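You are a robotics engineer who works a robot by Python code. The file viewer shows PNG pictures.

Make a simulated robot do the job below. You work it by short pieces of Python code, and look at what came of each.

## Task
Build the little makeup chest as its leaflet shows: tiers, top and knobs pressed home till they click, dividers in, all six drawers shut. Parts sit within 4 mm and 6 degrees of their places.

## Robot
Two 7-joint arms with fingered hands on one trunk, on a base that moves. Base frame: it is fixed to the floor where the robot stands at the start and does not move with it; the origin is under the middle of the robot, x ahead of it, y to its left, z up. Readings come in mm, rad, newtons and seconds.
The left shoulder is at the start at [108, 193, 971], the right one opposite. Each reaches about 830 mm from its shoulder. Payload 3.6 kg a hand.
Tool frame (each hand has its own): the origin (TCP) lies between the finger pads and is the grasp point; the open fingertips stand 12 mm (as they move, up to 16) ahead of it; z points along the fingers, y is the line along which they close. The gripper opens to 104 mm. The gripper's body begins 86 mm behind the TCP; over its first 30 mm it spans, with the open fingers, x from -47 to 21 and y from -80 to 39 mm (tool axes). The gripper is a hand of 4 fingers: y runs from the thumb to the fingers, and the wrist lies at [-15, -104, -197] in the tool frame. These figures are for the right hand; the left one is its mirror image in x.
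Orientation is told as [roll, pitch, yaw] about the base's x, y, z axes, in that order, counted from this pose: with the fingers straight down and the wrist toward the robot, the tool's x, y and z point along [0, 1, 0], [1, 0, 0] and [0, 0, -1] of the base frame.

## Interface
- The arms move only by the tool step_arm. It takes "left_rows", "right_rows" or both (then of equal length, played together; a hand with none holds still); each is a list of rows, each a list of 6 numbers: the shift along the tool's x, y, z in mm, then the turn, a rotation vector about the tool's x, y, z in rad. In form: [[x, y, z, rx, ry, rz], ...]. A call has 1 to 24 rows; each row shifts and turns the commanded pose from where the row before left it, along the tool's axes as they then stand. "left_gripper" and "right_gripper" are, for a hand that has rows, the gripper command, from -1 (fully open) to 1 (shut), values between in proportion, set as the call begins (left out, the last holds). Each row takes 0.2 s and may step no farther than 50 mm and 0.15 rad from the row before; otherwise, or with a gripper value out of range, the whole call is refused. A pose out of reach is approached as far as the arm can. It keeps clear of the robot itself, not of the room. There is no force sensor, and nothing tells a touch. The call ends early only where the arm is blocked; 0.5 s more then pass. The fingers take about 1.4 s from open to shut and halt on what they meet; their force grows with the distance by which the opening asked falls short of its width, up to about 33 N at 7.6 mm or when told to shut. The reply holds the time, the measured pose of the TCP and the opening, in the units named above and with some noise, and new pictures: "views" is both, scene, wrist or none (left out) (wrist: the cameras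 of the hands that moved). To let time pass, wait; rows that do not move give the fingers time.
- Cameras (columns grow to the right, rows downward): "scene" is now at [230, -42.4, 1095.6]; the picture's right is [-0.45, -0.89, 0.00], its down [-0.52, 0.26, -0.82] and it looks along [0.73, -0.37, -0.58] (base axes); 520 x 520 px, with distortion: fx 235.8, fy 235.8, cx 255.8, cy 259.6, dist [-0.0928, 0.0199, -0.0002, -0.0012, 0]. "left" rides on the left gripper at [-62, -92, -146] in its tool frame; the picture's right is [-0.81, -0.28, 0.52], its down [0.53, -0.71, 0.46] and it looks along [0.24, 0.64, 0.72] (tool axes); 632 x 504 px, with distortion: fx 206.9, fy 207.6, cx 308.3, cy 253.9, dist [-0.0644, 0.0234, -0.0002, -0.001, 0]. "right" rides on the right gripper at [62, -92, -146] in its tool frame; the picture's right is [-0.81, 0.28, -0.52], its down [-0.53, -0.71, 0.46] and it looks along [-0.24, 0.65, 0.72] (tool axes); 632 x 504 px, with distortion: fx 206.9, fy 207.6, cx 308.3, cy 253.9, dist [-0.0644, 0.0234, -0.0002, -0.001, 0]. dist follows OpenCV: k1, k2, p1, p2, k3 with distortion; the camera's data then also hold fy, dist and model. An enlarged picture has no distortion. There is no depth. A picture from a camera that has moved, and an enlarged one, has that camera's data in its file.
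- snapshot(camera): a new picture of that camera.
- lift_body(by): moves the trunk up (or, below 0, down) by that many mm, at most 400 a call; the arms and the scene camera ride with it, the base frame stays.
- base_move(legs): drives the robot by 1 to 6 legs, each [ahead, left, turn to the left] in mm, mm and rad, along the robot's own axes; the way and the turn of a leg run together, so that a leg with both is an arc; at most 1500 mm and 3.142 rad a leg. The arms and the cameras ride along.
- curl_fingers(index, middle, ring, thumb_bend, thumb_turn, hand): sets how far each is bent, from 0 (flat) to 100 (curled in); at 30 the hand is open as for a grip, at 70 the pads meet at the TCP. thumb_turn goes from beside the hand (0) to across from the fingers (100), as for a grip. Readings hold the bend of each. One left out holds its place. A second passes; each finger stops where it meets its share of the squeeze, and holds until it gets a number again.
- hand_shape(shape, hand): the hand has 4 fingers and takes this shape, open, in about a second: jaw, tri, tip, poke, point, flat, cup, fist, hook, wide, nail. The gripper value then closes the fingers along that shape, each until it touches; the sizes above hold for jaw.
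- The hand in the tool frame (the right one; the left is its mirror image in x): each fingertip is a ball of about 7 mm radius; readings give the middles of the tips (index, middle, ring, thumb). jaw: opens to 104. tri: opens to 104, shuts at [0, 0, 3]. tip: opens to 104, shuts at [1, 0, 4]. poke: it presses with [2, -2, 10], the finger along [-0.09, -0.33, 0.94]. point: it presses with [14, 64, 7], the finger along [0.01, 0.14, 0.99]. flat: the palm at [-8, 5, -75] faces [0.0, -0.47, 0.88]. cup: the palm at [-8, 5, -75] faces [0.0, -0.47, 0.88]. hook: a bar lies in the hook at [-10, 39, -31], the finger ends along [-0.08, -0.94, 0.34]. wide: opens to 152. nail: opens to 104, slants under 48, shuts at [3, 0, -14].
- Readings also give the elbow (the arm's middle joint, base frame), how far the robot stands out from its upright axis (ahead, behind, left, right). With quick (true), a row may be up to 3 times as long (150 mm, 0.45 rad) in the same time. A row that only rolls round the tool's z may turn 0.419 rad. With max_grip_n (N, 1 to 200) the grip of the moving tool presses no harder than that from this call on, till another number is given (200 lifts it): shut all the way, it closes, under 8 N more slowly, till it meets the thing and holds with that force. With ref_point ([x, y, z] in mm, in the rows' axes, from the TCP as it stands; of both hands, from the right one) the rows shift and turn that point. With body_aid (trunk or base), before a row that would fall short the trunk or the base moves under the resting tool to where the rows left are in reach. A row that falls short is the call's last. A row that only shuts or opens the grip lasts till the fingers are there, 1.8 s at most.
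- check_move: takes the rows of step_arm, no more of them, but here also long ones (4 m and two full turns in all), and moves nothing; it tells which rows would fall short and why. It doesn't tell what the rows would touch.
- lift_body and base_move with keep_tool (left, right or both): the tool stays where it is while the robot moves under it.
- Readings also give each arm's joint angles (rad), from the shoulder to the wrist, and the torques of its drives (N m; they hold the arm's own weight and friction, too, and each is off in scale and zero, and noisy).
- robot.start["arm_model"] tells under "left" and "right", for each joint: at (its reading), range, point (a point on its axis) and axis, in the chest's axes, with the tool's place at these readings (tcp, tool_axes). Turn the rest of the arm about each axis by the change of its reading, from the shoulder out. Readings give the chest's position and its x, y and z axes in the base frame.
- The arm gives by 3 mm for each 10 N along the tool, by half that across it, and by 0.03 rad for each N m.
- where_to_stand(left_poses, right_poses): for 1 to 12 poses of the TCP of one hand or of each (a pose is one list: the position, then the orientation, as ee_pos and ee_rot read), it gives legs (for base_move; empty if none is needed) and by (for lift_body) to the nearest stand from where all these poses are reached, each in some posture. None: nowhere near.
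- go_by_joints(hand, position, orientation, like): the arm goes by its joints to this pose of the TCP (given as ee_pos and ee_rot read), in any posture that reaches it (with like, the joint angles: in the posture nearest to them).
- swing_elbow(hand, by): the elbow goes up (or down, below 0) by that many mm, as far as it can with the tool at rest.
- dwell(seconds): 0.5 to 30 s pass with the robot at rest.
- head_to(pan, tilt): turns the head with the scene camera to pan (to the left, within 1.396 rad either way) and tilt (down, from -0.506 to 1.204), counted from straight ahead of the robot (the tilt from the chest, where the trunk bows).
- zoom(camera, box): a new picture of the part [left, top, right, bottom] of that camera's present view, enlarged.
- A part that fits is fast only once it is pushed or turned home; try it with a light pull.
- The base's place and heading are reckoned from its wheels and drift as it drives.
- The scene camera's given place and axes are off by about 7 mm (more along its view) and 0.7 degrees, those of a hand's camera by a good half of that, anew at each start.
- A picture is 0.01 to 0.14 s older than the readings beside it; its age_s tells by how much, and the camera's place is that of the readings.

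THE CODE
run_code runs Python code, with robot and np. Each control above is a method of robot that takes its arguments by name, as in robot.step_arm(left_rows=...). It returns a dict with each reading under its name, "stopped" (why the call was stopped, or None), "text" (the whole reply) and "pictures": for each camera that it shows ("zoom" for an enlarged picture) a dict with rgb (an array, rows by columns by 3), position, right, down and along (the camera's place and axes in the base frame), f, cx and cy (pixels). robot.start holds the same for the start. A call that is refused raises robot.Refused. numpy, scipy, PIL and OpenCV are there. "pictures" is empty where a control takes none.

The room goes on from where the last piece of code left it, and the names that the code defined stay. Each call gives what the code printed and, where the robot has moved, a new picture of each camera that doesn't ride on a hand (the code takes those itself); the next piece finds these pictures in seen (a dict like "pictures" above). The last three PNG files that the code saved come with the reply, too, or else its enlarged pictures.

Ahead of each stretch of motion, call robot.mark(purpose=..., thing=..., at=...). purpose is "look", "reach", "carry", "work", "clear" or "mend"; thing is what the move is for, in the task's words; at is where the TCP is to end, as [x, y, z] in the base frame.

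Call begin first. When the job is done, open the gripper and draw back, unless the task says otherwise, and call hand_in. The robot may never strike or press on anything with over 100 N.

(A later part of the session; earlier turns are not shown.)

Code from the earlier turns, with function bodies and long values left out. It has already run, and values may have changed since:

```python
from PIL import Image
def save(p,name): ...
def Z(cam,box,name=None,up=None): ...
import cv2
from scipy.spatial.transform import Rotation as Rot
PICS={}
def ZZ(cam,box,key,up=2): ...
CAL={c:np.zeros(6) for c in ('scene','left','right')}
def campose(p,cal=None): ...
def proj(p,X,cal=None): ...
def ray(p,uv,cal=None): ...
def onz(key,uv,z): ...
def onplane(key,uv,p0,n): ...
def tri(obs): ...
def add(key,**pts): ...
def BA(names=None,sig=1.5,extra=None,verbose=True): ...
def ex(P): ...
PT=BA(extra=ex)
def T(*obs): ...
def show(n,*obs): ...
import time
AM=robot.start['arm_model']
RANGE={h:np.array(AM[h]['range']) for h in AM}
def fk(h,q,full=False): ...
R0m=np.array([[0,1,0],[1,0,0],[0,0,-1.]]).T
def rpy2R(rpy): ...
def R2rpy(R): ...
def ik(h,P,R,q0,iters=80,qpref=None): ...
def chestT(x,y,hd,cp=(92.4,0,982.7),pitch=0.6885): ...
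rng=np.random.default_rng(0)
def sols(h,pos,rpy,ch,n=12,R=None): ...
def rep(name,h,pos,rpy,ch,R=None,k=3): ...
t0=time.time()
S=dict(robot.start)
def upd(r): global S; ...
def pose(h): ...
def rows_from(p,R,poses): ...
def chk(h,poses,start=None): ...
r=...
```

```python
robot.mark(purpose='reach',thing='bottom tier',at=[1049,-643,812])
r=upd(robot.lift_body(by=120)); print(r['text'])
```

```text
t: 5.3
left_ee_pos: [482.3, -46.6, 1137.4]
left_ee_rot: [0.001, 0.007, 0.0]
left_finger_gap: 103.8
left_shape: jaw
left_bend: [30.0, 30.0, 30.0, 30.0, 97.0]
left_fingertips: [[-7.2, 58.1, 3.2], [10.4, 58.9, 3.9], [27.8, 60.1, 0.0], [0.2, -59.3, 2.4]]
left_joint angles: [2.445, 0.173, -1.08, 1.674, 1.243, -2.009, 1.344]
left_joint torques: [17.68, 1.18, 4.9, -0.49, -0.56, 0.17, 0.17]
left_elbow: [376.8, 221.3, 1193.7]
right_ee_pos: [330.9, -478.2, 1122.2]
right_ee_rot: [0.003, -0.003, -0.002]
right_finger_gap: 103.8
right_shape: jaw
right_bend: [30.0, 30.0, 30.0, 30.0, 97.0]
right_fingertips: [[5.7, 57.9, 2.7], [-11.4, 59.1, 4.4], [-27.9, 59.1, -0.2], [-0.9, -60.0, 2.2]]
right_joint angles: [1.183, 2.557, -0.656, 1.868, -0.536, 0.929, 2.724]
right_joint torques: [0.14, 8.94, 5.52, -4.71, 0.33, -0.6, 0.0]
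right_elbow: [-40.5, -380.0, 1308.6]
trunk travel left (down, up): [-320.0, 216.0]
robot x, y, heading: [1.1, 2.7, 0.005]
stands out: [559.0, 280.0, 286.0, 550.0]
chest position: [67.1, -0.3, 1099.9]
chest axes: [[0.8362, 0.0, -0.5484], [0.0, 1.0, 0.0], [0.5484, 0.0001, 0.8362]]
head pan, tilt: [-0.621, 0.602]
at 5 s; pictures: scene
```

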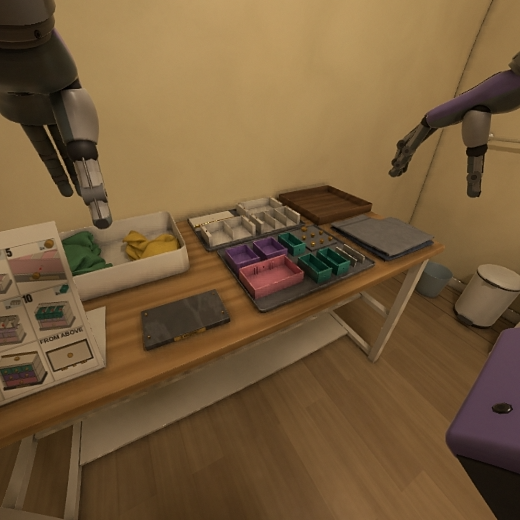

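```python
lib=r'''
from scipy.ndimage import gaussian_filter, map_coordinates
from PIL import ImageDraw
D=dict(pW=189.8,pD=110.2,pH=15.8,W=179.,Dp=99.5,H=43.5,ts=11.7,tb=3.,tf=4.,td=3.,
       dD=96.,dh=33.,dhf=37.,dt=3.,dtf=4.,w1=152.5,w2=73.5,w3=47.,e=0.3,topH=13.,railH=10.,railT=4.,dvL=88.,dvH=28.,dvT=3.)
def boxedges(lo,hi):
    x0,y0,z0=lo;x1,y1,z1=hi
    return loop([(x0,y0,z1),(x1,y0,z1),(x1,y1,z1),(x0,y1,z1)])+loop([(x0,y0,z0),(x1,y0,z0),(x1,y1,z0),(x0,y1,z0)])+[((x,y,z0),(x,y,z1)) for x in (x0,x1) for y in (y0,y1)]
def loop(P): return [(P[i],P[(i+1)%len(P)]) for i in range(len(P))]
def model(kind,D):
    if kind=='plate':
        lo,hi=(-D['pD']/2,-D['pW']/2,0),(D['pD']/2,D['pW']/2,D['pH']); return np.array(boxedges(lo,hi)),[(lo,hi)]
    if kind[0]=='t' and kind[1] in '123':
        n=int(kind[1]); a,b,H=D['Dp']/2,D['W']/2,D['H']; bi=b-D['ts']; ai=a-D['tb']; tf=D['tf']; td=D['td']
        bw=(2*bi-(n-1)*td)/n; bays=[(-bi+i*(bw+td),-bi+i*(bw+td)+bw) for i in range(n)]
        top=[(-a,b,H),(a,b,H),(a,-b,H),(-a,-b,H)]; E=[]
        for y0,y1 in bays:
            top+=[(-a,y0,H),(ai,y0,H),(ai,y1,H),(-a,y1,H)]
            E+=[((-a,y0,H),(-a,y0,tf)),((-a,y0,tf),(-a,y1,tf)),((-a,y1,tf),(-a,y1,H))]
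        E+=loop(top)+loop([(-a,b,0),(a,b,0),(a,-b,0),(-a,-b,0)])+[((x,y,0),(x,y,H)) for x in (-a,a) for y in (-b,b)]
        B=[((-a,-b,0),(a,b,tf)),((-a,bi,0),(a,b,H)),((-a,-b,0),(a,-bi,H)),((ai,-b,0),(a,b,H))]+[((-a,y1,0),(a,y1+td,H)) for y0,y1 in bays[:-1]]
        return np.array(E),B
    if kind[0]=='d' and kind[1] in '123':
        b=D['w'+kind[1]]/2; a=D['dD']/2; h,hf,t,tf=D['dh'],D['dhf'],D['dt'],D['dtf']; bf=b+D['e']; af=-a+tf
        E=boxedges((-a,-bf,0),(af,bf,hf)); E=[e for i,e in enumerate(E) if i not in (5,10,11)]
        E+=[((af,b,h),(a,b,h)),((a,b,h),(a,-b,h)),((a,-b,h),(af,-b,h)),((af,b-t,h),(a-t,b-t,h)),((a-t,b-t,h),(a-t,-b+t,h)),((a-t,-b+t,h),(af,-b+t,h)),
            ((a,b,0),(a,b,h)),((a,-b,0),(a,-b,h)),((af,b,0),(a,b,0)),((a,b,0),(a,-b,0)),((a,-b,0),(af,-b,0))]
        B=[((-a,-bf,0),(af,bf,hf)),((af,-b,0),(a,b,3)),((af,b-t,0),(a,b,h)),((af,-b,0),(a,-b+t,h)),((a-t,-b,0),(a,b,h))]
        return np.array(E),B
    if kind=='top':
        a,b,H=D['Dp']/2,D['W']/2,D['topH']; r=((a-D['railT'],-b,H),(a,b,H+D['railH']))
        return np.array(boxedges((-a,-b,0),(a,b,H))+boxedges(*r)),[((-a,-b,0),(a,b,H)),r]
    if kind=='div':
        lo,hi=(-D['dvL']/2,-D['dvT']/2,0),(D['dvL']/2,D['dvT']/2,D['dvH']); return np.array(boxedges(lo,hi)),[(lo,hi)]
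def mkT(x,y,z,yaw=0,rx=0,ry=0):
    M=np.eye(4); M[:3,:3]=Rot.from_euler('xyz',[rx,ry,yaw]).as_matrix(); M[:3,3]=x,y,z; return M
def PR(p,R):
    M=np.eye(4); M[:3,:3]=R; M[:3,3]=p; return M
def ap(M,X): return np.asarray(X,float)@M[:3,:3].T+M[:3,3]
inv=np.linalg.inv
def desc(M): return 'p=%s rpy(deg)=%s'%(np.round(M[:3,3],2),np.round(np.degrees(Rot.from_matrix(M[:3,:3]).as_euler('xyz')),2))
def visible(c,X,scene,caps=()):
    vis=np.ones(len(X),bool)
    for kind,M in scene:
        Mi=inv(M); o=ap(Mi,c); Y=ap(Mi,X); d=Y-o; L=np.linalg.norm(d,axis=1); d=np.where(np.abs(d)<1e-9,1e-9,d)
        for lo,hi in model(kind,D)[1]:
            t0=(np.array(lo)+0.12-o)/d; t1=(np.array(hi)-0.12-o)/d
            tn=np.minimum(t0,t1).max(1); tx=np.maximum(t0,t1).min(1)
            vis&=~((tn<tx)&(tn<1-0.3/L)&(tx>0))
    if len(caps):
        C=caps[:,:3]-c; d=X-c; L=np.linalg.norm(d,axis=1); u=d/L[:,None]; t=u@C.T
        dist2=(C**2).sum(1)[None]-t**2
        vis&=~((dist2<caps[:,3][None]**2)&(t<L[:,None]+3)&(t>25)).any(1)
    return vis
def handcaps(st,margin=2):
    out=[]
    for h in ('left','right'):
        p=np.array(st[h+'_ee_pos']);R=rpy2R(st[h+'_ee_rot']); s=1 if h=='right' else -1; tips=np.array(st[h+'_fingertips'])
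        segs=[]
        for i in range(3):
            b=np.array([s*[8,-12,-32][i],12,-78.]); m=(b+tips[i])/2+np.array([0,10,0]); segs+=[(tips[i],m,8,11),(m,b,11,13)]
        segs+=[(tips[3],np.array([0,-45,-65.]),9,14),(np.array([0,-45,-65.]),np.array([0,-45,-100.]),14,24),(np.array([-12*s,0,-85.]),np.array([-15*s,-104,-197.]),34,36),(np.array([-15*s,-104,-197.]),np.array([-15*s,-137,-241.]),40,45)]
        for a,b,r0,r1 in segs:
            for t in np.linspace(0,1,8): out.append(list(p+R@(a+(b-a)*t))+[r0+(r1-r0)*t+margin])
    return np.array(out)
def projv(p,X,cal=None): return proj(dict(p,up=1),np.atleast_2d(X),cal)
def associate(key,kind,M,scene,win=4,step=3.,thr=2.0,skipbottom=False):
    p=PICS[key]
    if 'sm' not in p: p['sm']=[gaussian_filter(p['rgb'][...,i].astype(np.float32),0.8) for i in range(3)]
    E,_=model(kind,D); ids=[];ts=[]
    for i,(a,b) in enumerate(E):
        L=np.linalg.norm(b-a)
        if L<5 or (skipbottom and a[2]==0 and b[2]==0): continue
        n=max(2,int(L/step)); ts+=list(np.linspace(2/L,1-2/L,n)); ids+=[i]*n
    ids=np.array(ids);ts=np.array(ts); A=ap(M,E[ids,0]);B=ap(M,E[ids,1]); X=A+(B-A)*ts[:,None]
    c,Rc=campose(p); caps=handcaps(p['st']) if 'st' in p else ()
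    ok=visible(c,X,scene,caps)&(((X-c)@Rc[:,2])>20)
    uv=projv(p,X); dirn=projv(p,X+(B-A)*0.01)-uv; dl=np.linalg.norm(dirn,axis=1); dirn/=dl[:,None]+1e-9; nr=np.stack([-dirn[:,1],dirn[:,0]],1)
    h,w=p['rgb'].shape[:2]; ok&=(uv[:,0]>win+3)&(uv[:,0]<w-win-4)&(uv[:,1]>win+3)&(uv[:,1]<h-win-4)
    ids,ts,uv,dirn,nr=ids[ok],ts[ok],uv[ok],dirn[ok],nr[ok]
    if len(ids)==0: return None
    s=np.arange(-win-1,win+1.01,0.5); prof=0
    for o in (-1.5,0,1.5):
        Q=uv[:,None]+nr[:,None]*s[None,:,None]+dirn[:,None]*o
        prof=prof+np.stack([map_coordinates(ch,[Q[...,1],Q[...,0]],order=1) for ch in p['sm']],-1)/3
    g=np.linalg.norm(prof[:,2:]-prof[:,:-2],axis=2); s2=s[1:-1]
    pk=(g[:,1:-1]>=g[:,:-2])&(g[:,1:-1]>=g[:,2:])&(g[:,1:-1]>thr)
    sc=np.where(pk,np.sqrt(g[:,1:-1])*np.exp(-0.5*(s2[1:-1]/(win*0.6))**2),0); j=sc.argmax(1)+1; k=np.arange(len(j)); good=sc.max(1)>0
    den=g[k,j-1]-2*g[k,j]+g[k,j+1]; off=s2[j]+0.5*np.where(den<-1e-6,0.5*(g[k,j-1]-g[k,j+1])/np.minimum(den,-1e-6),0)
    if good.sum()==0: return None
    return dict(key=key,kind=kind,ids=ids[good],ts=ts[good],m=(uv+nr*off[:,None])[good],n=nr[good])
def eres(a,M,Dd=None,cal=None):
    E,_=model(a['kind'],Dd or D); X=ap(M,E[a['ids'],0]+(E[a['ids'],1]-E[a['ids'],0])*a['ts'][:,None])
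    return ((projv(PICS[a['key']],X,cal)-a['m'])*a['n']).sum(1)
def overlay(key,scene,name=None,up=2,pts=None,crop=None):
    p=PICS[key]; im=Image.fromarray(p['rgb']); im=im.resize((im.width*up,im.height*up),Image.LANCZOS); dr=ImageDraw.Draw(im); c,Rc=campose(p)
    for kind,M in scene:
        E,_=model(kind,D); X=np.concatenate([a+(b-a)*np.linspace(0,1,max(2,int(np.linalg.norm(b-a)/1.5)))[:,None] for a,b in E]); X=ap(M,X)
        X=X[visible(c,X,scene)&((X-c)@Rc[:,2]>20)]
        if len(X):
            for u,v in (projv(p,X)+0.5)*up-0.5: dr.rectangle([u-0.5,v-0.5,u+0.5,v+0.5],fill=(0,255,255))
    if pts is not None:
        for u,v in (projv(p,np.array(pts,float))+0.5)*up-0.5: dr.line([u-4,v,u+4,v],fill=(255,0,0)); dr.line([u,v-4,u,v+4],fill=(255,0,0))
    if crop: im=im.crop(crop)
    im.save(name or key+'.png')
def ZZ(cam,box,key,up=2,save=True):
    p=Z(cam,box,key+'.png' if save else None,up); PICS[key]=p; p['up']=up; p['cam']=cam; p['st']=dict(S); return p
def ZP(cam,X,key,pad=6,save=False,up=2,minsz=0):
    p=robot.snapshot(camera=cam)['pictures'][cam]; p['cam']=cam; uv=projv(p,np.array(X,float)); h,w=p['rgb'].shape[:2]
    lo=uv.min(0)-pad; hi=uv.max(0)+pad; c=(lo+hi)/2; hs=np.maximum((hi-lo)/2,minsz/2); lo=np.maximum(c-hs,0); hi=np.minimum(c+hs,[w,h])
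    if (hi-lo).min()<10: print('not in view',key); return None
    return ZZ(cam,[lo[0],lo[1],hi[0],hi[1]],key,up,save)
def corners(kind,M): return ap(M,model(kind,D)[0].reshape(-1,3))
'''
open('lib.py','w').write(lib); exec(lib)
for k in PICS: PICS[k].setdefault('st',dict(robot.start))
d2r=np.radians
def fromFront(a,b,depth,z):  # a=front-left, b=front-right
    a=np.array(a[:2]);b=np.array(b[:2]); v=(a-b)/np.linalg.norm(a-b); u=np.array([v[1],-v[0]]); c=(a+b)/2+u*depth/2
    return mkT(c[0],c[1],z,np.arctan2(u[1],u[0]))
PARTS={'plate':('plate',mkT(604.7,-130.7,783.8,d2r(-9.7))),
 't2':('t2',fromFront(PT['t2 FLtop out'],PT['t2 FRtop out'],99.5,787)),
 'pink':('d1',fromFront(PT['pkFR'],PT['pkFL'],96,787)),
 'p1':('d2',fromFront(PT['p1 FL'],PT['p1 FR']+[-2,1,0],96,787)),'p2':('d2',fromFront(PT['p2 FL'],PT['p2 FR'],96,787))}
def fromPegs(L,Rr,ub,z):
    return fromFront(PT[L],PT[Rr],-2*ub,z)
print('t2 pegs',ap(inv(PARTS['t2'][1]),[PT[n] for n in('t2BL','t2FL','t2BR','t2FR')]))
PARTS['t1']=('t1',fromPegs('t1BL','t1BR',35.7,787)); PARTS['t3']=('t3',fromPegs('t3BL','t3BR',35.7,787))
PARTS['top']=('top',mkT(1037.8,-424.5,788,d2r(180-7.6)))
for n,fl in (('g3','g3 FL'),('g1','g1 FL'),('g2','g2 FL')):
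    h=PT[n+'hole']; y=d2r(-7.4); PARTS[n]=('d3',mkT(h[0]+48*np.cos(y),h[1]+48*np.sin(y),787,y))
for n,(k,M) in PARTS.items(): print(n,desc(M))
for cam,c in (('scene','S3'),('left','L3'),('right','R3')):
    ZP(cam,corners(*PARTS['plate']),c+'_base')
    ZP(cam,np.vstack([corners(*PARTS[n]) for n in('t1','t2','t3','top')]),c+'_tiers')
    ZP(cam,np.vstack([corners(*PARTS[n]) for n in('pink','p1','p2','g1','g2','g3')]),c+'_tray')
sc=list(PARTS.values())
overlay('S3_tiers',sc); overlay('L3_tray',sc)
```

```text
t2 pegs [[ 33.2   84.02  50.32]
 [-14.2   83.88  50.16]
 [ 33.52 -82.73  50.03]
 [-14.09 -82.66  50.28]]
plate p=[ 604.7 -130.7  783.8] rpy(deg)=[ 0.   0.  -9.7]
t2 p=[ 897.47 -418.13  787.  ] rpy(deg)=[ 0.    0.   -7.58]
pink p=[ 596.44 -384.92  787.  ] rpy(deg)=[  0.    0.  172.5]
p1 p=[ 715.82 -364.2   787.  ] rpy(deg)=[ 0.    0.   -7.14]
p2 p=[ 704.03 -463.34  787.  ] rpy(deg)=[ 0.    0.   -7.48]
t1 p=[ 998.54 -635.12  787.  ] rpy(deg)=[ 0.    0.   -7.74]
t3 p=[ 868.68 -618.13  787.  ] rpy(deg)=[ 0.   0.  -7.5]
top p=[1037.8 -424.5  788. ] rpy(deg)=[  0.    0.  172.4]
g3 p=[ 692.97 -548.07  787.  ] rpy(deg)=[ 0.   0.  -7.4]
g1 p=[ 552.1  -509.71  787.  ] rpy(deg)=[ 0.   0.  -7.4]
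g2 p=[ 543.28 -582.63  787.  ] rpy(deg)=[ 0.   0.  -7.4]
at 5 s; pictures: S3_tiers.png, L3_tray.png
```

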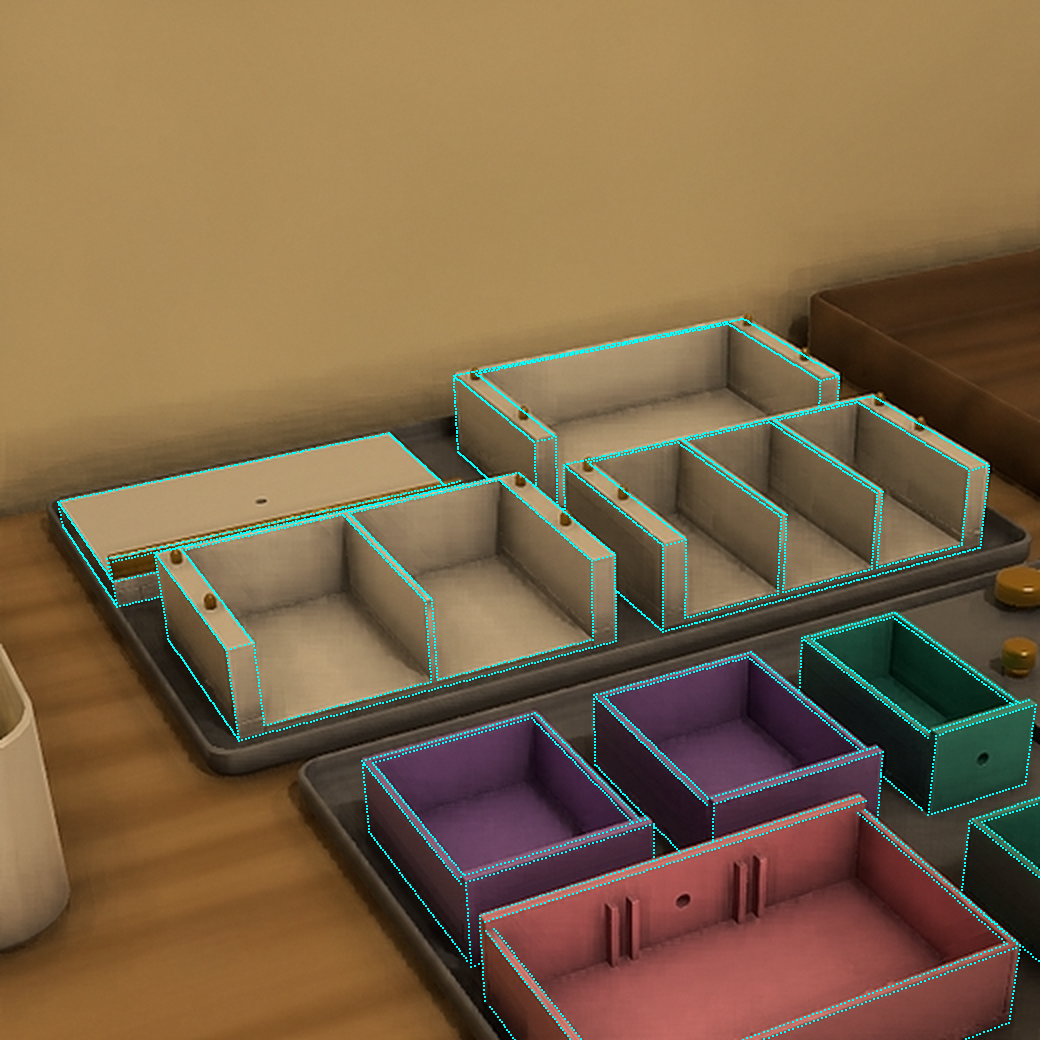

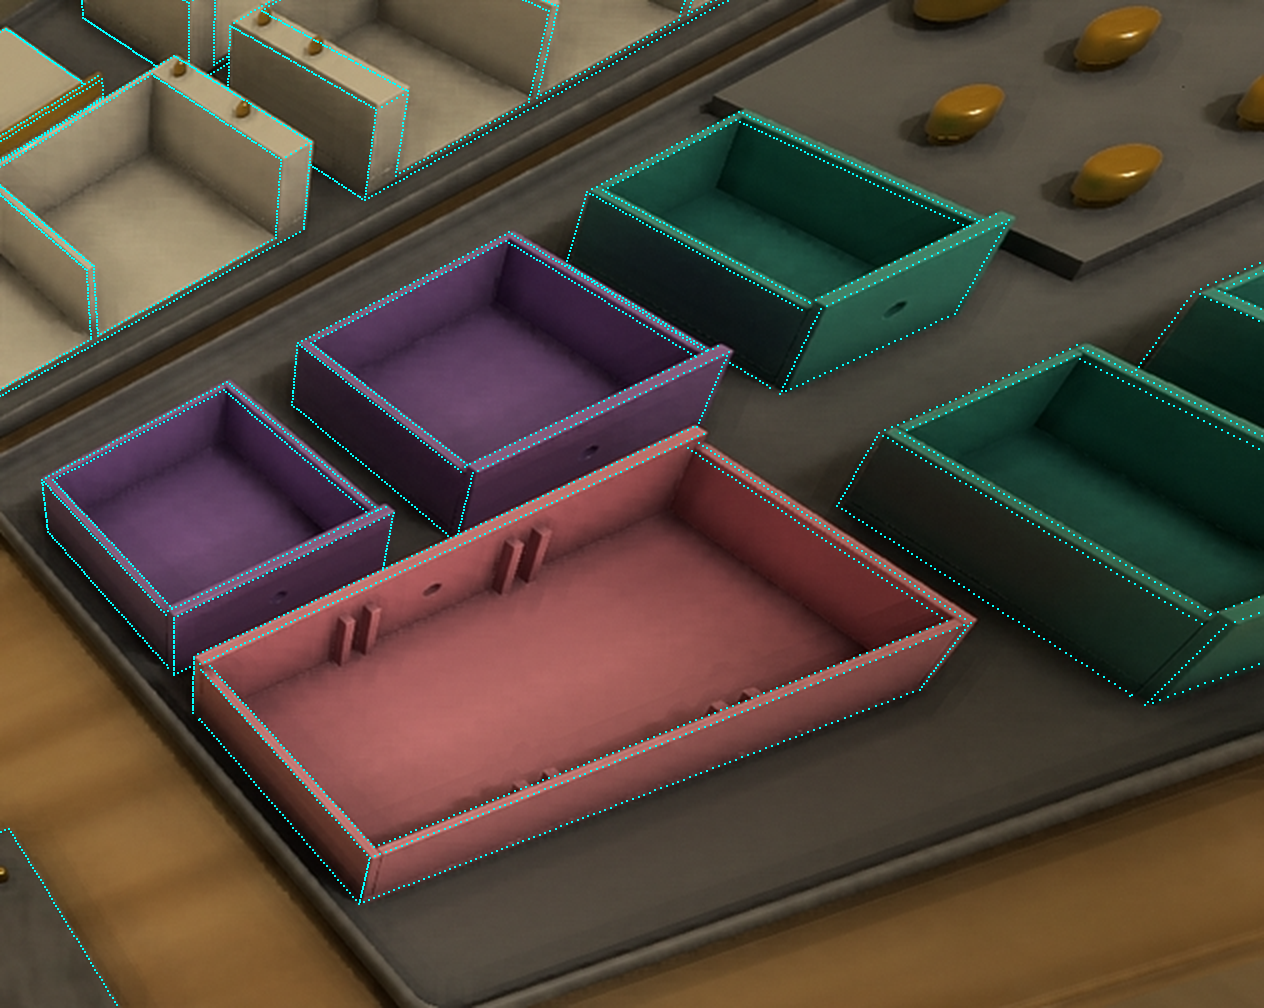

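```python
lib2=r'''
OFF={0:np.zeros(3)}; STAND=0; GN={}
def offM(k):
    o=OFF[k]; return mkT(o[0],o[1],0,o[2])
def campose(p,cal=None):
    if '_R' not in p:
        R=np.array([p['right'],p['down'],p['along']],float).T; u,s,vt=np.linalg.svd(R); p['_R']=u@vt
    cal=CAL[p['cam']] if cal is None else cal
    g=GN.get(grp(p))
    if g is not None: cal=cal+g
    R=p['_R']; c=np.array(p['position'],float)+R@cal[:3]; R=R@cv2.Rodrigues(np.array(cal[3:],float))[0]
    o=OFF[p.get('stand',STAND)]; cs,sn=np.cos(o[2]),np.sin(o[2]); Rz=np.array([[cs,-sn,0],[sn,cs,0],[0,0,1]])
    return Rz@c+[o[0],o[1],0], Rz@R
def grp(p): return (p['cam'],p['st']['t']) if 'st' in p else None
def ZZ(cam,box,key,up=2,save=True):
    p=Z(cam,box,key+'.png' if save else None,up); PICS[key]=p; p['up']=up; p['cam']=cam; p['st']=dict(S); p['stand']=STAND; return p
_model=model; _mc={}
def model(kind,D):
    k=(kind,tuple(D.values()))
    if k not in _mc:
        if len(_mc)>3000: _mc.clear()
        _mc[k]=_model(kind,D)
    return _mc[k]
def dM(M,x):
    N=M.copy(); N[:3,3]+=x[:3]; N[:3,:3]=cv2.Rodrigues(np.array(x[3:6],float))[0]@M[:3,:3]; return N
CALPRI={'scene':np.array([5,5,8,.009,.009,.009]),'left':np.array([3.5,3.5,5,.005,.005,.005]),'right':np.array([3.5,3.5,5,.005,.005,.005])}
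def solve(As,parts,pfree={},cams=(),dims=(),stands=(),groups=False,iters=4,sig=0.7,wt=0.25,cov=False):
    # As: associations with 'part'; parts: dict name->(kind,M) (changed in place); pfree: name->list of dof
    var=[]
    for n,dofs in pfree.items(): var+=[('p',n,i) for i in dofs]
    var+=[('c',c,i) for c in cams for i in range(6)]+[('d',d,0) for d in dims]+[('s',s,i) for s in stands for i in range(3)]
    if groups:
        for g in {grp(PICS[a['key']]) for a in As}:
            GN.setdefault(g,np.zeros(6)); var+=[('g',g,i) for i in range(6)]
    def bump(v,h):
        t,n,i=v
        if t=='p': x=np.zeros(6); x[i]=h; parts[n]=(parts[n][0],dM(parts[n][1],x))
        elif t=='c': CAL[n][i]+=h
        elif t=='d': D[n]+=h
        elif t=='s': OFF[n][i]+=h
        else: GN[n][i]+=h
    def hit(v,a):
        t,n,i=v; p=PICS[a['key']]
        return {'p':a['part']==n,'c':p['cam']==n,'d':True,'s':p['stand']==n,'g':grp(p)==n}[t]
    def res(a):
        M=parts[a['part']][1]
        return eres(a,a['pre']@M if 'pre' in a else M)
    sl=np.cumsum([0]+[len(a['ids']) for a in As])
    for it in range(iters):
        r0=[res(a) for a in As]; r=np.concatenate(r0); J=np.zeros((len(r),len(var)))
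        for j,v in enumerate(var):
            h=1e-4 if (v[2]>=3 or (v[0]=='s' and v[2]==2)) else 0.02
            old=D[v[1]] if v[0]=='d' else None
            bump(v,h)
            for k,a in enumerate(As):
                if hit(v,a): J[sl[k]:sl[k+1],j]=(res(a)-r0[k])/h
            bump(v,-h)
            if old is not None: D[v[1]]=old
        dx=np.zeros(len(var))
        for _ in range(6):
            rr=r+J@dx; w=wt/sig**2/(1+(rr/sig)**2)
            H=J.T@(J*w[:,None]); b=-J.T@(w*r)
            for j,(t,n,i) in enumerate(var):
                if t=='c': s=CALPRI[n][i]; H[j,j]+=1/s**2; b[j]-=CAL[n][i]/s**2
                elif t=='g': s=GSIG[i>=3]; H[j,j]+=1/s**2; b[j]-=GN[n][i]/s**2
                else: H[j,j]+=1/(0.2 if (i>=3 or (t=='s' and i==2)) else (50 if t!='d' else 1))**2
            dx=np.linalg.solve(H,b)
        for v,h in zip(var,dx): bump(v,h)
    r=np.concatenate([res(a) for a in As]); sd=np.sqrt(np.diag(np.linalg.inv(H)))
    return dict(n=len(r),med=float(np.median(np.abs(r))),inl=float((np.abs(r)<1).mean()),sd=dict(zip(var,sd)))
GSIG=[0.2,0.0005]
def assoc_all(keys,parts,names=None,win=4,scene=None,**kw):
    As=[]; scene=list(parts.values()) if scene is None else scene
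    for k in keys:
        if k not in PICS: continue
        for n in (names or parts):
            a=associate(k,*parts[n],scene,win=win,**kw)
            if a is not None and len(a['ids'])>4: a['part']=n; As.append(a)
    return As
'''
open('lib2.py','w').write(lib2); exec(lib2)
for k in PICS: PICS[k]['stand']=0
PICS['S1_base']['st']=dict(robot.start,t=1.6)
for k in ('S2_base','S2_tiers','S2_knobs'): PICS[k]['st']=dict(robot.start,t=3)
KEYS0=['L_base','L_tray','L_tiers','R_base','R_tray','R_tiers','S1_base','S2_base','S2_tiers','S2_knobs']+[c+'_'+n for c in('S3','L3','R3') for n in('base','tiers','tray')]
t0=time.time()
pf={n:[0,1,2,5] for n in PARTS}
As=assoc_all(KEYS0,PARTS,win=4); print(len(As),time.time()-t0)
o=solve(As,PARTS,pf,iters=2); print(o['n'],o['med'],o['inl'],time.time()-t0)
dims=[d for d in D if not d.startswith('dv')]
for win in (3,2):
    As=assoc_all(KEYS0,PARTS,win=win)
    o=solve(As,PARTS,pf,cams=['scene','left','right'],dims=dims,groups=True,iters=2); print(o['n'],o['med'],o['inl'],time.time()-t0)
for c in CAL: print(c,CAL[c][:3],np.degrees(CAL[c][3:]),[round(o['sd'][('c',c,i)]*(1 if i<3 else 57.3),2) for i in range(6)])
print({k:round(v,2) for k,v in D.items()})
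for n,(k,M) in PARTS.items(): print(n,desc(M))
for g in GN: print(g,GN[g][:3],np.degrees(GN[g][3:]))
```

```text
122 6.4581382274627686
30259 0.5324117936155567 0.7193892726131068 7.391871452331543
30231 0.155686490140896 0.8897820118421488 18.671729564666748
30138 0.13091859058080457 0.9477072134846374 28.68024444580078
scene [-6.29 -4.09  3.55] [-0.46 -0.35  0.26] [np.float64(0.48), np.float64(2.13), np.float64(1.44), np.float64(0.03), np.float64(0.14), np.float64(0.09)]
left [ 7.19 -1.74  0.35] [-0.22 -0.01 -0.26] [np.float64(1.37), np.float64(1.3), np.float64(2.0), np.float64(0.09), np.float64(0.08), np.float64(0.12)]
right [ 3.61 -0.17 -2.62] [-0.24 -0.23  0.39] [np.float64(1.52), np.float64(1.48), np.float64(2.05), np.float64(0.09), np.float64(0.08), np.float64(0.12)]
{'pW': np.float64(191.01), 'pD': np.float64(110.73), 'pH': np.float64(16.3), 'W': np.float64(179.87), 'Dp': np.float64(100.06), 'H': np.float64(43.33), 'ts': np.float64(11.89), 'tb': np.float64(3.76), 'tf': np.float64(3.15), 'td': np.float64(2.86), 'dD': np.float64(96.38), 'dh': np.float64(33.34), 'dhf': np.float64(37.33), 'dt': np.float64(2.9), 'dtf': np.float64(5.06), 'w1': np.float64(153.95), 'w2': np.float64(74.4), 'w3': np.float64(47.84), 'e': np.float64(-0.04), 'topH': np.float64(13.46), 'railH': np.float64(10.87), 'railT': np.float64(5.79), 'dvL': 88.0, 'dvH': 28.0, 'dvT': 3.0}
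plate p=[ 607.53 -131.5   781.45] rpy(deg)=[ 0.    0.   -9.61]
t2 p=[ 900.67 -420.15  785.17] rpy(deg)=[ 0.    0.   -7.65]
pink p=[ 599.11 -386.79  785.36] rpy(deg)=[  0.     0.   172.76]
p1 p=[ 718.95 -366.13  785.32] rpy(deg)=[ 0.    0.   -7.34]
p2 p=[ 706.15 -465.27  785.34] rpy(deg)=[ 0.    0.   -7.37]
t1 p=[1004.28 -639.78  785.24] rpy(deg)=[ 0.    0.   -7.65]
t3 p=[ 873.38 -622.24  785.21] rpy(deg)=[ 0.    0.   -7.67]
top p=[1042.34 -426.95  784.95] rpy(deg)=[  0.     0.   172.23]
g3 p=[ 695.17 -550.63  785.26] rpy(deg)=[ 0.    0.   -7.44]
g1 p=[ 553.87 -512.18  785.4 ] rpy(deg)=[ 0.    0.   -7.42]
g2 p=[ 544.53 -584.48  785.41] rpy(deg)=[ 0.    0.   -7.43]
('scene', 3) [-0.03 -0.   -0.07] [-0.    0.01 -0.01]
('left', 0.0) [-0.16  0.3  -0.58] [0.02 0.01 0.01]
('scene', 1.6) [-0.02  0.08  0.08] [-0.   -0.01  0.01]
('right', 0.0) [-0.28 -0.07  0.15] [ 0.01 -0.07  0.04]
('scene', 5.3) [ 0.04 -0.09 -0.01] [ 0.01  0.   -0.  ]
('left', 5.3) [ 0.18 -0.3   0.58] [-0.02 -0.01 -0.01]
('right', 5.3) [ 0.3   0.07 -0.15] [-0.01  0.07 -0.03]
at 5 s; pictures: none, as the robot has not moved
```

```python
for k in D: D[k]=float(D[k])
CP=(67.1,0,1099.9); CPITCH=float(np.arcsin(0.5484))
def ch(x,y,hd=0): return chestT(x,y,hd,CP,CPITCH)
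def rep(name,h,pos,rpy,c,R=None,k=3,n=12):
    s=sols(h,pos,rpy,c,R=R,n=n); print(name,len(s),' | '.join('%.2f %s %s'%(m,np.round(q,1).tolist(),np.round(e).astype(int).tolist()) for m,q,e in s[:k]))
    return s
rep('Lpark','left',[400,350,990],[0,0,-0.3],ch(0,0))
rep('Lpark','left',[400,370,990],[0,0,0.0],ch(0,0))
for y in (-0.3,0): print(chk('left',[([450,150,1080],[0,0,y/2]),([400,360,990],[0,0,y])])['text'])
t1g=ap(PARTS['t1'][1],[48,0,24]); print(t1g)
for st in [(290,-430),(310,-430)]:
    rep('t1 pick','right',t1g,[0,0,-0.134],ch(*st))
B=(40,-280)
rep('t1 place','right',[655,-140,825],[0,0,-0.168],ch(*B))
rep('t3 place','right',[655,-140,930],[0,0,-0.168],ch(*B))
rep('pink pick','right',[552,-381,805],[0,0,-0.126],ch(*B))
rep('pink place','right',[630,-135,820],[0,0,np.pi-0.168],ch(*B))
rep('top place','right',[655,-140,950],[0,0,np.pi-0.168],ch(*B))
rep('div pick','right',[540,-660,810],[0,0,np.pi/2-0.13],ch(*B))
rep('div place','right',[607,-131,830],[0,0,np.pi/2-0.168],ch(*B))
rep('knob pick','right',[700,-690,810],[0,0,0],ch(*B))
Rk=Rot.from_euler('z',-0.168).as_matrix()@np.array([[0,0,-1],[0,1,0],[1,0,0.]]).T
rep('knob ins','right',[545,-121,820],None,ch(*B),R=Rk)
```

```text
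Lpark 9 0.28 [2.1, 1.8, -1.2, 2.2, 1.7, -1.2, 0.2] [51, 504, 1100] | 0.28 [2.3, 1.8, -1.3, 2.2, 1.7, -1.3, 0.2] [55, 505, 1091] | 0.28 [1.4, 1.9, -0.6, 2.2, 1.8, -0.9, 0.2] [31, 489, 1176]
Lpark 7 0.17 [0.9, 2.4, -0.5, 2.3, 1.9, -0.5, 0.4] [32, 415, 1304] | 0.08 [2.9, 1.8, -1.8, 2.3, -1.7, 1.5, -2.6] [64, 504, 1061] | 0.06 [2.9, 1.8, -1.9, 2.3, -1.7, 1.5, -2.6] [65, 504, 1060]
every row is in reach
left fingertips at the last pose, as now bent (base frame): [[455.0, 337.0, 987.0], [461.0, 353.0, 986.0], [467.0, 369.0, 990.0], [345.0, 378.0, 988.0]]
every row is in reach
left fingertips at the last pose, as now bent (base frame): [[459.0, 354.0, 987.0], [460.0, 371.0, 986.0], [461.0, 388.0, 990.0], [342.0, 360.0, 988.0]]
[1051.85 -646.17  809.24]
t1 pick 8 0.73 [2.0, 0.4, -1.6, 0.8, 1.2, -0.9, 0.7] [669, -719, 1050] | 0.72 [1.8, 0.4, -1.0, 0.8, 0.7, -1.1, 0.5] [663, -707, 1003] | 0.40 [1.6, 0.0, 0.1, 0.8, -0.1, -1.2, 0.1] [661, -626, 963]
t1 pick 6 0.79 [1.7, 0.4, -0.8, 1.0, 0.6, -1.2, 0.5] [669, -722, 976] | 0.69 [1.6, 0.3, -0.5, 1.0, 0.4, -1.2, 0.4] [666, -697, 953] | 0.45 [1.5, 0.1, -0.0, 1.0, -0.0, -1.3, 0.1] [666, -638, 935]
t1 place 7 0.24 [1.9, -0.2, -1.4, 1.1, 0.6, -1.5, 1.4] [417, -395, 1011] | 0.08 [1.7, -0.2, -1.2, 1.1, -2.8, 1.6, -1.9] [405, -385, 981] | 0.03 [1.5, -0.4, -0.7, 1.1, -0.2, -1.6, 0.9] [363, -341, 935]
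t3 place 2 0.24 [2.1, -0.2, -1.3, 1.1, 0.7, -1.6, 1.3] [427, -394, 1074] | 0.10 [1.8, -0.3, -0.9, 1.1, 0.2, -1.8, 1.0] [406, -360, 1011]
pink pick 11 0.40 [1.9, 0.7, -1.6, 2.1, 0.7, -1.5, 1.5] [365, -660, 1020] | 0.40 [2.2, 0.7, -1.9, 2.1, 0.8, -1.3, 1.8] [382, -650, 1095] | 0.28 [1.4, 0.6, -1.0, 2.1, 0.4, -1.7, 1.2] [329, -632, 915]
pink place 0 
top place 0 
div pick 10 0.62 [1.7, 1.2, -1.2, 1.3, -1.1, 1.4, 1.7] [254, -753, 1038] | 0.59 [1.6, 1.2, -1.1, 1.3, -1.1, 1.4, 1.7] [253, -752, 1028] | 0.50 [1.4, 1.1, -0.8, 1.3, -1.2, 1.5, 1.7] [252, -746, 1005]
div place 6 0.48 [2.0, 0.1, -1.5, 1.1, 1.7, -1.0, -0.5] [433, -469, 1037] | 0.34 [1.6, -0.1, -0.9, 1.1, 1.1, -1.3, -0.5] [404, -432, 954] | 0.33 [1.8, 0.0, -1.1, 1.1, -1.8, 1.2, 2.7] [420, -456, 987]
knob pick 10 1.09 [1.7, 1.0, -1.1, 1.2, 1.2, -0.9, 0.2] [307, -717, 1019] | 0.95 [1.5, 0.9, -0.7, 1.2, 1.0, -1.1, 0.1] [307, -704, 984] | 0.41 [1.6, 0.0, 0.9, 1.2, -0.3, -1.4, -0.9] [402, -498, 947]
knob ins 10 0.50 [1.1, 0.1, -1.4, 1.7, -0.9, -1.0, -0.2] [279, -475, 817] | 0.49 [1.0, 0.1, -1.3, 1.7, -1.0, -0.9, -0.2] [268, -472, 811] | 0.48 [1.5, 0.1, -1.8, 1.7, -0.7, -1.3, 0.2] [375, -469, 902]
at 5 s; pictures: scene
```

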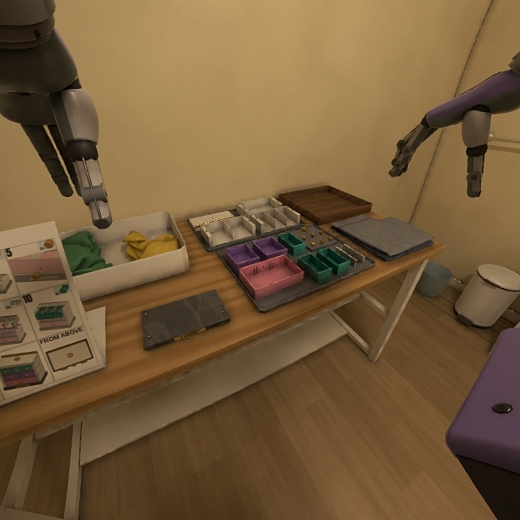

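```python
lib3=r'''
def nrm(v): v=np.array(v,float); return v/np.linalg.norm(v)
def rod(a,t): return cv2.Rodrigues(np.array(a,float)*t)[0]
def dec3(Rs,a1,a2,a3):
    # R = R(a1,t1)R(a2,t2)R(a3,t3); both branches; Rs (n,3,3)
    v=Rs@a3; A=a1@a3-(a1@a2)*(a2@a3); Bc=a1@np.cross(a2,a3); C=v@a1-(a1@a2)*(a2@a3); m=np.hypot(A,Bc); ph=np.arctan2(Bc,A); out=[]
    for sg in (1,-1):
        t2=ph+sg*np.arccos(np.clip(C/m,-1,1)); R2=Rot.from_rotvec(t2[:,None]*a2).as_matrix(); w=R2@a3
        wp=w-np.outer(w@a1,a1); vp=v-np.outer(v@a1,a1); t1=np.arctan2(np.cross(wp,vp)@a1,(wp*vp).sum(1))
        R1=Rot.from_rotvec(t1[:,None]*a1).as_matrix(); R3=np.transpose(R1@R2,(0,2,1))@Rs; t3=Rot.from_matrix(R3).as_rotvec()@a3
        out.append(np.stack([t1,t2,t3],1))
    return out
def allik(h,pos,R,c,n=72):
    cc,Rc=c; P=Rc.T@(np.array(pos,float)-cc); R=Rc.T@R; m=AM[h]; ax=[nrm(a) for a in m['axis']]; pt=np.array(m['point']); at=np.array(m['at'])
    Rt0=np.array(m['tool_axes']).T; u,s,vt=np.linalg.svd(Rt0); Rt0=u@vt
    Sh=pt[1]; W0=pt[5]; W=P+R@(Rt0.T@(W0-np.array(m['tcp']))); d=np.linalg.norm(W-Sh)
    q4=np.linspace(RANGE[h][3,0],RANGE[h][3,1],60); Wq=pt[3]+Rot.from_rotvec((q4-at[3])[:,None]*ax[3]).apply(W0-pt[3]); dd=np.linalg.norm(Wq-Sh,axis=1); i0=dd.argmax()
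    if d>dd[i0] or d<dd[-1]: return np.zeros((0,7)),np.zeros((0,3)),np.zeros(0)
    q=np.interp(-d,-dd[i0:],q4[i0:]); R4=rod(ax[3],q-at[3]); w=pt[3]+R4@(W0-pt[3])-Sh; e=nrm(W-Sh)
    cr=np.cross(nrm(w),e); Ra=rod(nrm(cr),np.arctan2(np.linalg.norm(cr),nrm(w)@e))
    Ru=Rot.from_rotvec(np.linspace(-np.pi,np.pi,n,endpoint=False)[:,None]*e).as_matrix()@Ra
    Rw=np.transpose(Ru@R4,(0,2,1))@(R@Rt0.T); el=cc+(Sh+Ru@(pt[3]-Sh))@Rc.T; Q=[];E=[]
    for a in dec3(Ru,*ax[:3]):
        for b in dec3(Rw,*ax[4:]):
            Q.append(np.hstack([a+at[:3],np.full((n,1),q),b+at[4:]])); E.append(el)
    Q=np.vstack(Q);E=np.vstack(E); mid=RANGE[h].mean(1); Q=(Q-mid+np.pi)%(2*np.pi)-np.pi+mid
    mg=np.minimum(Q-RANGE[h][:,0],RANGE[h][:,1]-Q).min(1); ok=mg>0; o=np.argsort(-mg[ok])
    return Q[ok][o],E[ok][o],mg[ok][o]
def best(h,pos,R,c,fam=True):
    R=R if np.ndim(R)==2 else rpy2R(R); Q,E,m=allik(h,pos,R,c)
    if fam and len(Q): k=(Q[:,5]<0)&(Q[:,2]<0.3); Q,E,m=Q[k],E[k],m[k]
    return (m[0],Q[0],E[0]) if len(Q) else (-1,None,None)
'''
open('lib3.py','w').write(lib3); exec(lib3)
print(best('right',t1g,[0,0,-0.134],ch(300,-430)))
tasks={'t1pl':([655,-140,825],[0,0,-0.168]),'t3pl':([655,-140,930],[0,0,-0.168]),'pkpick':([552,-381,805],[0,0,-0.126]),'pkpl':([630,-135,820],[0,0,np.pi-0.168]),
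'toppl':([655,-140,950],[0,0,np.pi-0.168]),'dvpick':([540,-660,810],[0,0,np.pi/2-0.13]),'dvpl':([607,-131,830],[0,0,np.pi/2-0.168]),'kpick':([700,-690,810],[0,0,0]),'kins':([545,-121,820],Rk),
'pk180':([552,-381,805],[0,0,np.pi-0.126]),'p1pick':([672,-360,810],[0,0,-0.126]),'g1pick':([508,-506,810],[0,0,-0.126]),'drpl':([562,-124,900],[0,0,-0.168])}
print(' '*18,' '.join('%6s'%k for k in tasks))
for hd in (-0.17,0,0.3):
  for x in (40,110,180,250):
    for y in (-350,-250,-150):
        print('%5d %5d %5.2f '%(x,y,hd),' '.join('%6.2f'%best('right',*t,ch(x,y,hd))[0] for t in tasks.values()))
```

```text
(np.float64(0.8324362378035322), array([ 1.88,  0.44, -1.26,  0.87,  0.9 , -1.01,  0.63]), array([ 669.54, -730.82, 1019.25]))
                     t1pl   t3pl pkpick   pkpl  toppl dvpick   dvpl  kpick   kins  pk180 p1pick g1pick   drpl
   40  -350 -0.17   -1.00  -1.00   0.64  -1.00  -1.00   0.75  -1.00   1.07   0.14   0.11   0.46   0.32  -1.00
   40  -250 -0.17    0.08   0.09   0.51  -1.00  -1.00   0.61   0.28   0.82   0.46   0.27   0.73   0.32   0.17
   40  -150 -0.17    0.42   0.43   0.49  -1.00  -1.00  -1.00   0.57  -1.00   0.57   0.24   0.93   0.45   0.48
  110  -350 -0.17   -1.00  -1.00   0.39  -1.00  -1.00   0.81   0.12   0.95   0.18   0.41   0.57   0.07  -1.00
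  110  -250 -0.17    0.20   0.20   0.25  -1.00  -1.00   0.66   0.45   1.14   0.49   0.44   0.74   0.07   0.19
  110  -150 -0.17    0.51   0.52   0.22  -1.00  -1.00   0.50   0.73   0.87   0.41   0.39   0.69   0.21   0.48
  180  -350 -0.17   -1.00  -1.00   0.18  -1.00  -1.00   0.56   0.21   0.64   0.21   0.55   0.58  -1.00  -1.00
  180  -250 -0.17    0.24   0.24   0.01  -1.00  -1.00   0.71   0.53   0.87   0.52   0.53   0.45  -1.00   0.15
  180  -150 -0.17    0.52   0.47  -1.00   0.30   0.17   0.54   0.61   1.20   0.29   0.45   0.40   0.01   0.31
  250  -350 -0.17   -1.00  -1.00  -1.00  -1.00  -1.00   0.34   0.24   0.38   0.24   0.64   0.37  -1.00  -1.00
  250  -250 -0.17    0.21   0.22  -1.00   0.14   0.10   0.64   0.54   0.61   0.49   0.52   0.19  -1.00   0.06
  250  -150 -0.17    0.36   0.34  -1.00   0.45   0.33   0.57   0.34   0.94   0.23   0.48   0.14  -1.00   0.14
   40  -350  0.00   -1.00  -1.00   0.50  -1.00  -1.00   0.76   0.23   1.10   0.29   0.36   0.71   0.19   0.04
   40  -250  0.00    0.36   0.37   0.37  -1.00  -1.00   0.62   0.58   1.04   0.61   0.36   0.82   0.21   0.39
   40  -150  0.00    0.66   0.59   0.36  -1.00  -1.00   0.34   0.86   0.34   0.47   0.32   0.86   0.35   0.55
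  110  -350  0.00    0.08   0.09   0.26  -1.00  -1.00   0.72   0.38   0.82   0.29   0.52   0.67  -1.00   0.06
  110  -250  0.00    0.43   0.43   0.12  -1.00  -1.00   0.66   0.70   1.06   0.56   0.49   0.58  -1.00   0.36
  110  -150  0.00    0.63   0.53   0.10   0.29  -1.00   0.50   0.76   1.03   0.32   0.39   0.55   0.13   0.39
  180  -350  0.00    0.12   0.12   0.06  -1.00  -1.00   0.48   0.44   0.53   0.28   0.62   0.46  -1.00   0.01
  180  -250  0.00    0.41   0.42  -1.00   0.26   0.18   0.63   0.64   0.77   0.47   0.56   0.31  -1.00   0.29
  180  -150  0.00    0.45   0.43  -1.00   0.49   0.27   0.53   0.46   1.12   0.23   0.43   0.27  -1.00   0.19
  250  -350  0.00    0.09   0.09  -1.00   0.01  -1.00   0.28   0.43   0.29   0.28   0.51   0.24  -1.00  -1.00
  250  -250  0.00    0.34   0.37  -1.00   0.39   0.37   0.59   0.40   0.54   0.45   0.38   0.06  -1.00   0.18
  250  -150  0.00    0.24   0.22  -1.00   0.59   0.37   0.57   0.21   0.87   0.20   0.36   0.02  -1.00   0.04
   40  -350  0.30    0.49   0.49   0.26  -1.00  -1.00   0.65   0.76   0.96   0.59   0.49   0.72  -1.00   0.43
   40  -250  0.30    0.65   0.51   0.16  -1.00  -1.00   0.52   0.94   1.16   0.49   0.42   0.63   0.06   0.45
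   40  -150  0.30    0.66   0.51   0.19   0.26  -1.00   0.37   0.80   0.69   0.30   0.33   0.63   0.26   0.36
  110  -350  0.30    0.49   0.49   0.04  -1.00  -1.00   0.62   0.83   0.66   0.53   0.55   0.46  -1.00   0.38
  110  -250  0.30    0.55   0.45  -1.00   0.42   0.17   0.63   0.63   0.83   0.40   0.47   0.35  -1.00   0.39
  110  -150  0.30    0.43   0.41  -1.00   0.47   0.24   0.48   0.50   0.87   0.19   0.39   0.35   0.08   0.15
  180  -350  0.30    0.43   0.41  -1.00   0.42   0.27   0.42   0.63   0.41   0.46   0.52   0.22  -1.00   0.31
  180  -250  0.30    0.47   0.38  -1.00   0.56   0.35   0.47   0.38   0.62   0.35   0.43   0.09  -1.00   0.29
  180  -150  0.30    0.20   0.19  -1.00   0.56   0.35   0.52   0.23   0.66   0.14   0.45   0.09  -1.00  -1.00
  250  -350  0.30    0.36   0.37  -1.00   0.51   0.44   0.26   0.43   0.21   0.38   0.26   0.02  -1.00   0.19
  250  -250  0.30    0.31   0.29  -1.00   0.67   0.45   0.30   0.16   0.43   0.37   0.16  -1.00  -1.00   0.20
  250  -150  0.30    0.01  -1.00  -1.00   0.60   0.43   0.39  -1.00   0.48   0.16   0.19  -1.00  -1.00  -1.00
at 5 s; pictures: none, as the robot has not moved
```

```python
lib4=r'''
from scipy.spatial.transform import Slerp
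def pose(h):
    M=offM(STAND)@PR(S[h+'_ee_pos'],rpy2R(S[h+'_ee_rot'])); return M[:3,3].copy(),M[:3,:3].copy()
def TM(h='right'): return PR(*pose(h))
def toR(R): return np.array(R,float) if np.ndim(R)==2 else rpy2R(R)
def path(start,wps,v=45.,w=0.14,blend=30.,vend=None,ease=True):
    P=[start[0]]+[np.array(p,float) for p,_ in wps]; Rs=[start[1]]
    for _,R in wps: Rs.append(Rs[-1] if R is None else toR(R))
    # dense polyline, corners rounded
    pts=[P[0]];rs=[Rs[0]]
    def lerp(a,b,t): return a[0]+(b[0]-a[0])*t, a[1]@Rot.from_rotvec(Rot.from_matrix(a[1].T@b[1]).as_rotvec()*t).as_matrix()
    N=list(zip(P,Rs)); cur=N[0]; dense=[cur]
    for i in range(1,len(N)):
        if i<len(N)-1:
            l0=np.linalg.norm(P[i]-P[i-1])+1e-6; l1=np.linalg.norm(P[i+1]-P[i])+1e-6
            a=lerp(N[i],N[i-1],min(0.45,blend/l0)); b=lerp(N[i],N[i+1],min(0.45,blend/l1))
        else: a=N[i]
        dense+=[lerp(cur,a,t) for t in np.linspace(0,1,25)[1:]]
        if i<len(N)-1:
            dense+=[lerp(lerp(a,N[i],t),lerp(N[i],b,t),t) for t in np.linspace(0,1,12)[1:]]; cur=b
    c=[0]
    for a,b in zip(dense[:-1],dense[1:]): c.append(c[-1]+max(np.linalg.norm(b[0]-a[0])/v,Rot.from_matrix(a[1].T@b[1]).magnitude()/w,1e-9))
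    c=np.array(c); L=c[-1]
    if not ease or L<=1: st=np.ones(int(np.ceil(L-1e-6)) or 1)
    else:
        n=2
        while True:
            st=np.minimum(1,np.minimum(np.arange(1,n+1)*0.45,np.arange(n,0,-1)*0.35))
            if st.sum()>=L: break
            n+=1
    s=np.cumsum(st)/st.sum()*L; out=[]
    for x in s:
        i=min(np.searchsorted(c,x-1e-9),len(c)-1); i=max(i,1); out.append(lerp(dense[i-1],dense[i],np.clip((x-c[i-1])/(c[i]-c[i-1]),0,1)))
    return out
def brief(h):
    p,R=pose(h); print(h,'t',S['t'],'p',p,'rpy',np.degrees(R2rpy(R)),'gap',S[h+'_finger_gap'],'q',np.round(S[h+'_joint angles'],2),'elb',S[h+'_elbow'],'STOP:'+str(S['stopped']) if S['stopped'] else '')
def steps(h,rows,grip=None,**kw):
    for i in range(0,len(rows),24):
        a={h+'_rows':[[float(x) for x in r] for r in rows[i:i+24]]}
        if grip is not None and i==0: a[h+'_gripper']=float(grip)
        r=upd(robot.step_arm(**a,**kw))
        if r['stopped']: print(r['text']); break
    return r
def move(h,wps,grip=None,check=True,dry=False,v=45.,w=0.14,blend=30.,ease=True,quiet=False,**kw):
    st=pose(h); ps=path(st,wps,v,w,blend,ease=ease); rows=rows_from(*st,ps)
    if check or dry:
        rr=rows if len(rows)<=24 else rows_from(*st,ps[1::2]+([ps[-1]] if len(ps)%2 else []))
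        t=robot.check_move(**{h+'_rows':rr})['text']
        if dry or 'every row' not in t:
            print(len(rows),'rows:',t.split('\n')[0])
            if dry: return None
            raise RuntimeError('not in reach')
    r=steps(h,rows,grip,**kw)
    if not quiet: brief(h)
    return r
def shift(h,d,n=1,grip=None,rot=(0,0,0),quiet=False,**kw):
    p,R=pose(h); row=list(R.T@np.array(d,float)/n)+list(R.T@np.array(rot,float)/n)
    r=steps(h,[row]*n,grip,**kw)
    if not quiet: brief(h)
    return r
def mark(purpose,thing,at): robot.mark(purpose=purpose,thing=thing,at=[float(x) for x in np.round(ap(inv(offM(STAND)),np.array(at,float)),1)])
def basepose():
    c=np.array(S['chest position']); a=np.array(S['chest axes'][1]); hd=np.arctan2(-a[0],a[1])+OFF[STAND][2]; c=ap(offM(STAND),c)
    return np.array([c[0]-CP[0]*np.cos(hd),c[1]-CP[0]*np.sin(hd),hd])
def goto(*pts):
    global STAND
    cur=basepose(); legs=[]
    for x,y,hd in pts:
        d=np.array([x,y])-cur[:2]; t=hd-cur[2]; a=cur[2]+t/2; k=1 if abs(t)<1e-3 else (t/2)/np.sin(t/2)
        legs.append([float(k*(d[0]*np.cos(a)+d[1]*np.sin(a))),float(k*(-d[0]*np.sin(a)+d[1]*np.cos(a))),float(t if abs(t)>0.012 else 0)]); cur=np.array([x,y,hd])
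    r=upd(robot.base_move(legs=legs)); OFF[STAND+1]=OFF[STAND].copy(); STAND+=1
    print('legs',np.round(legs,2).tolist(),'base',basepose(),S['robot x, y, heading'],S['stopped']); return r
def gapcmd(g): return 1-2*g/104.
def head_at(X):
    b=basepose(); d=np.array(X,float)-[b[0]+150*np.cos(b[2]),b[1]+150*np.sin(b[2]),1240]
    return upd(robot.head_to(pan=float(np.arctan2(d[1],d[0])-b[2]),tilt=float(np.arctan2(-d[2],np.hypot(d[0],d[1])))))
'''
open('lib4.py','w').write(lib4); exec(lib4)
mark('clear','left hand out of the way',[380,290,1000])
move('left',[([380,290,1000],[0,0,-0.3])])
print(robot.check_move(right_rows=[[0,0,0,0,0,0]])['text'])
ZZ('left',[0,0,632,504],'Lp',1)
```

```text
left t 7.8 p [ 382.1  289.4 1002. ] rpy [ -0.23  -0.63 -17.36] gap 103.8 q [ 2.17  1.69 -1.13  2.41  1.64 -1.29  0.47] elb [71.6, 505.1, 1101.1] 
every row is in reach
right fingertips at the last pose, as now bent (base frame): [[389.0, -472.0, 1120.0], [390.0, -489.0, 1119.0], [390.0, -506.0, 1123.0], [272.0, -478.0, 1120.0]]
at 8 s; pictures: scene, Lp.png
```

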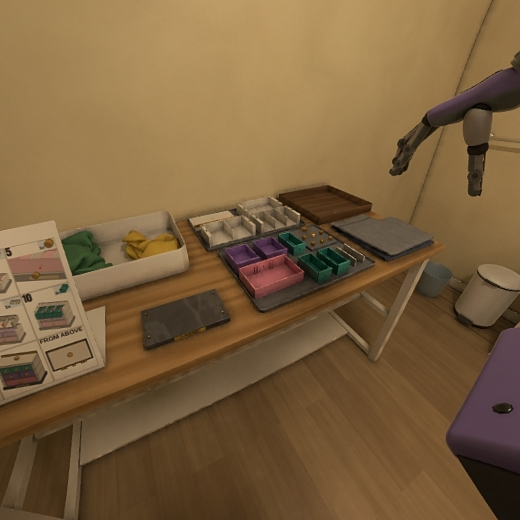

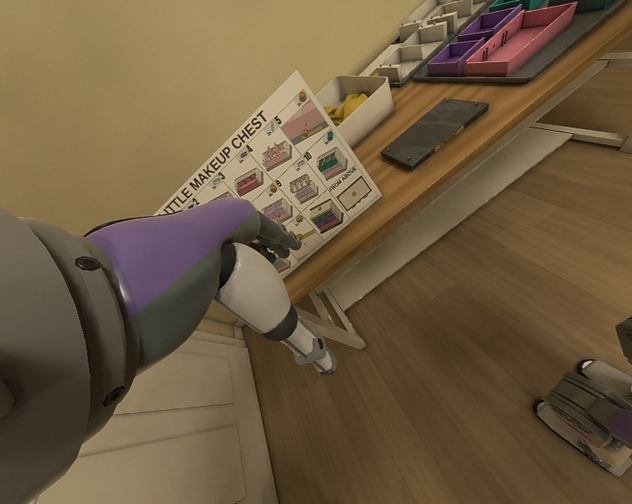

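```python
def shots(cam,c,sets=('base','tiers','tray')):
    g={'base':['plate'],'tiers':['t1','t2','t3','top'],'tray':['pink','p1','p2','g1','g2','g3']}; ks=[]
    for s in sets:
        if ZP(cam,np.vstack([corners(*PARTS[n]) for n in g[s]]),c+'_'+s) is not None: ks.append(c+'_'+s)
    return ks
KEYS0+=shots('left','L4')
ZZ('scene',[290,215,380,285],'S4_knobs'); KEYS0.append('S4_knobs')
ZZ('scene',[60,250,460,500],'S4_under')
p=robot.snapshot(camera='left')['pictures']['left']; p.update(cam='left',up=1,stand=0); PICS['L4']=p
p=robot.snapshot(camera='scene')['pictures']['scene']; p.update(cam='scene',up=1,stand=0); PICS['S4']=p
show('shelfFL',('L4',(343,313)),('S4',(81,463)))
show('shelfFR',('L4',(574,141)),('S4',(352,330)))
ZZ('left',[160,200,420,420],'L4_wall')
```

```text
shelfFL [819.07 402.47  26.04] [0.92, 0.92]
shelfFR [  658.27 -1223.86  -155.41] [15.69, 15.69]
at 8 s; pictures: S4_knobs.png, S4_under.png, L4_wall.png
```

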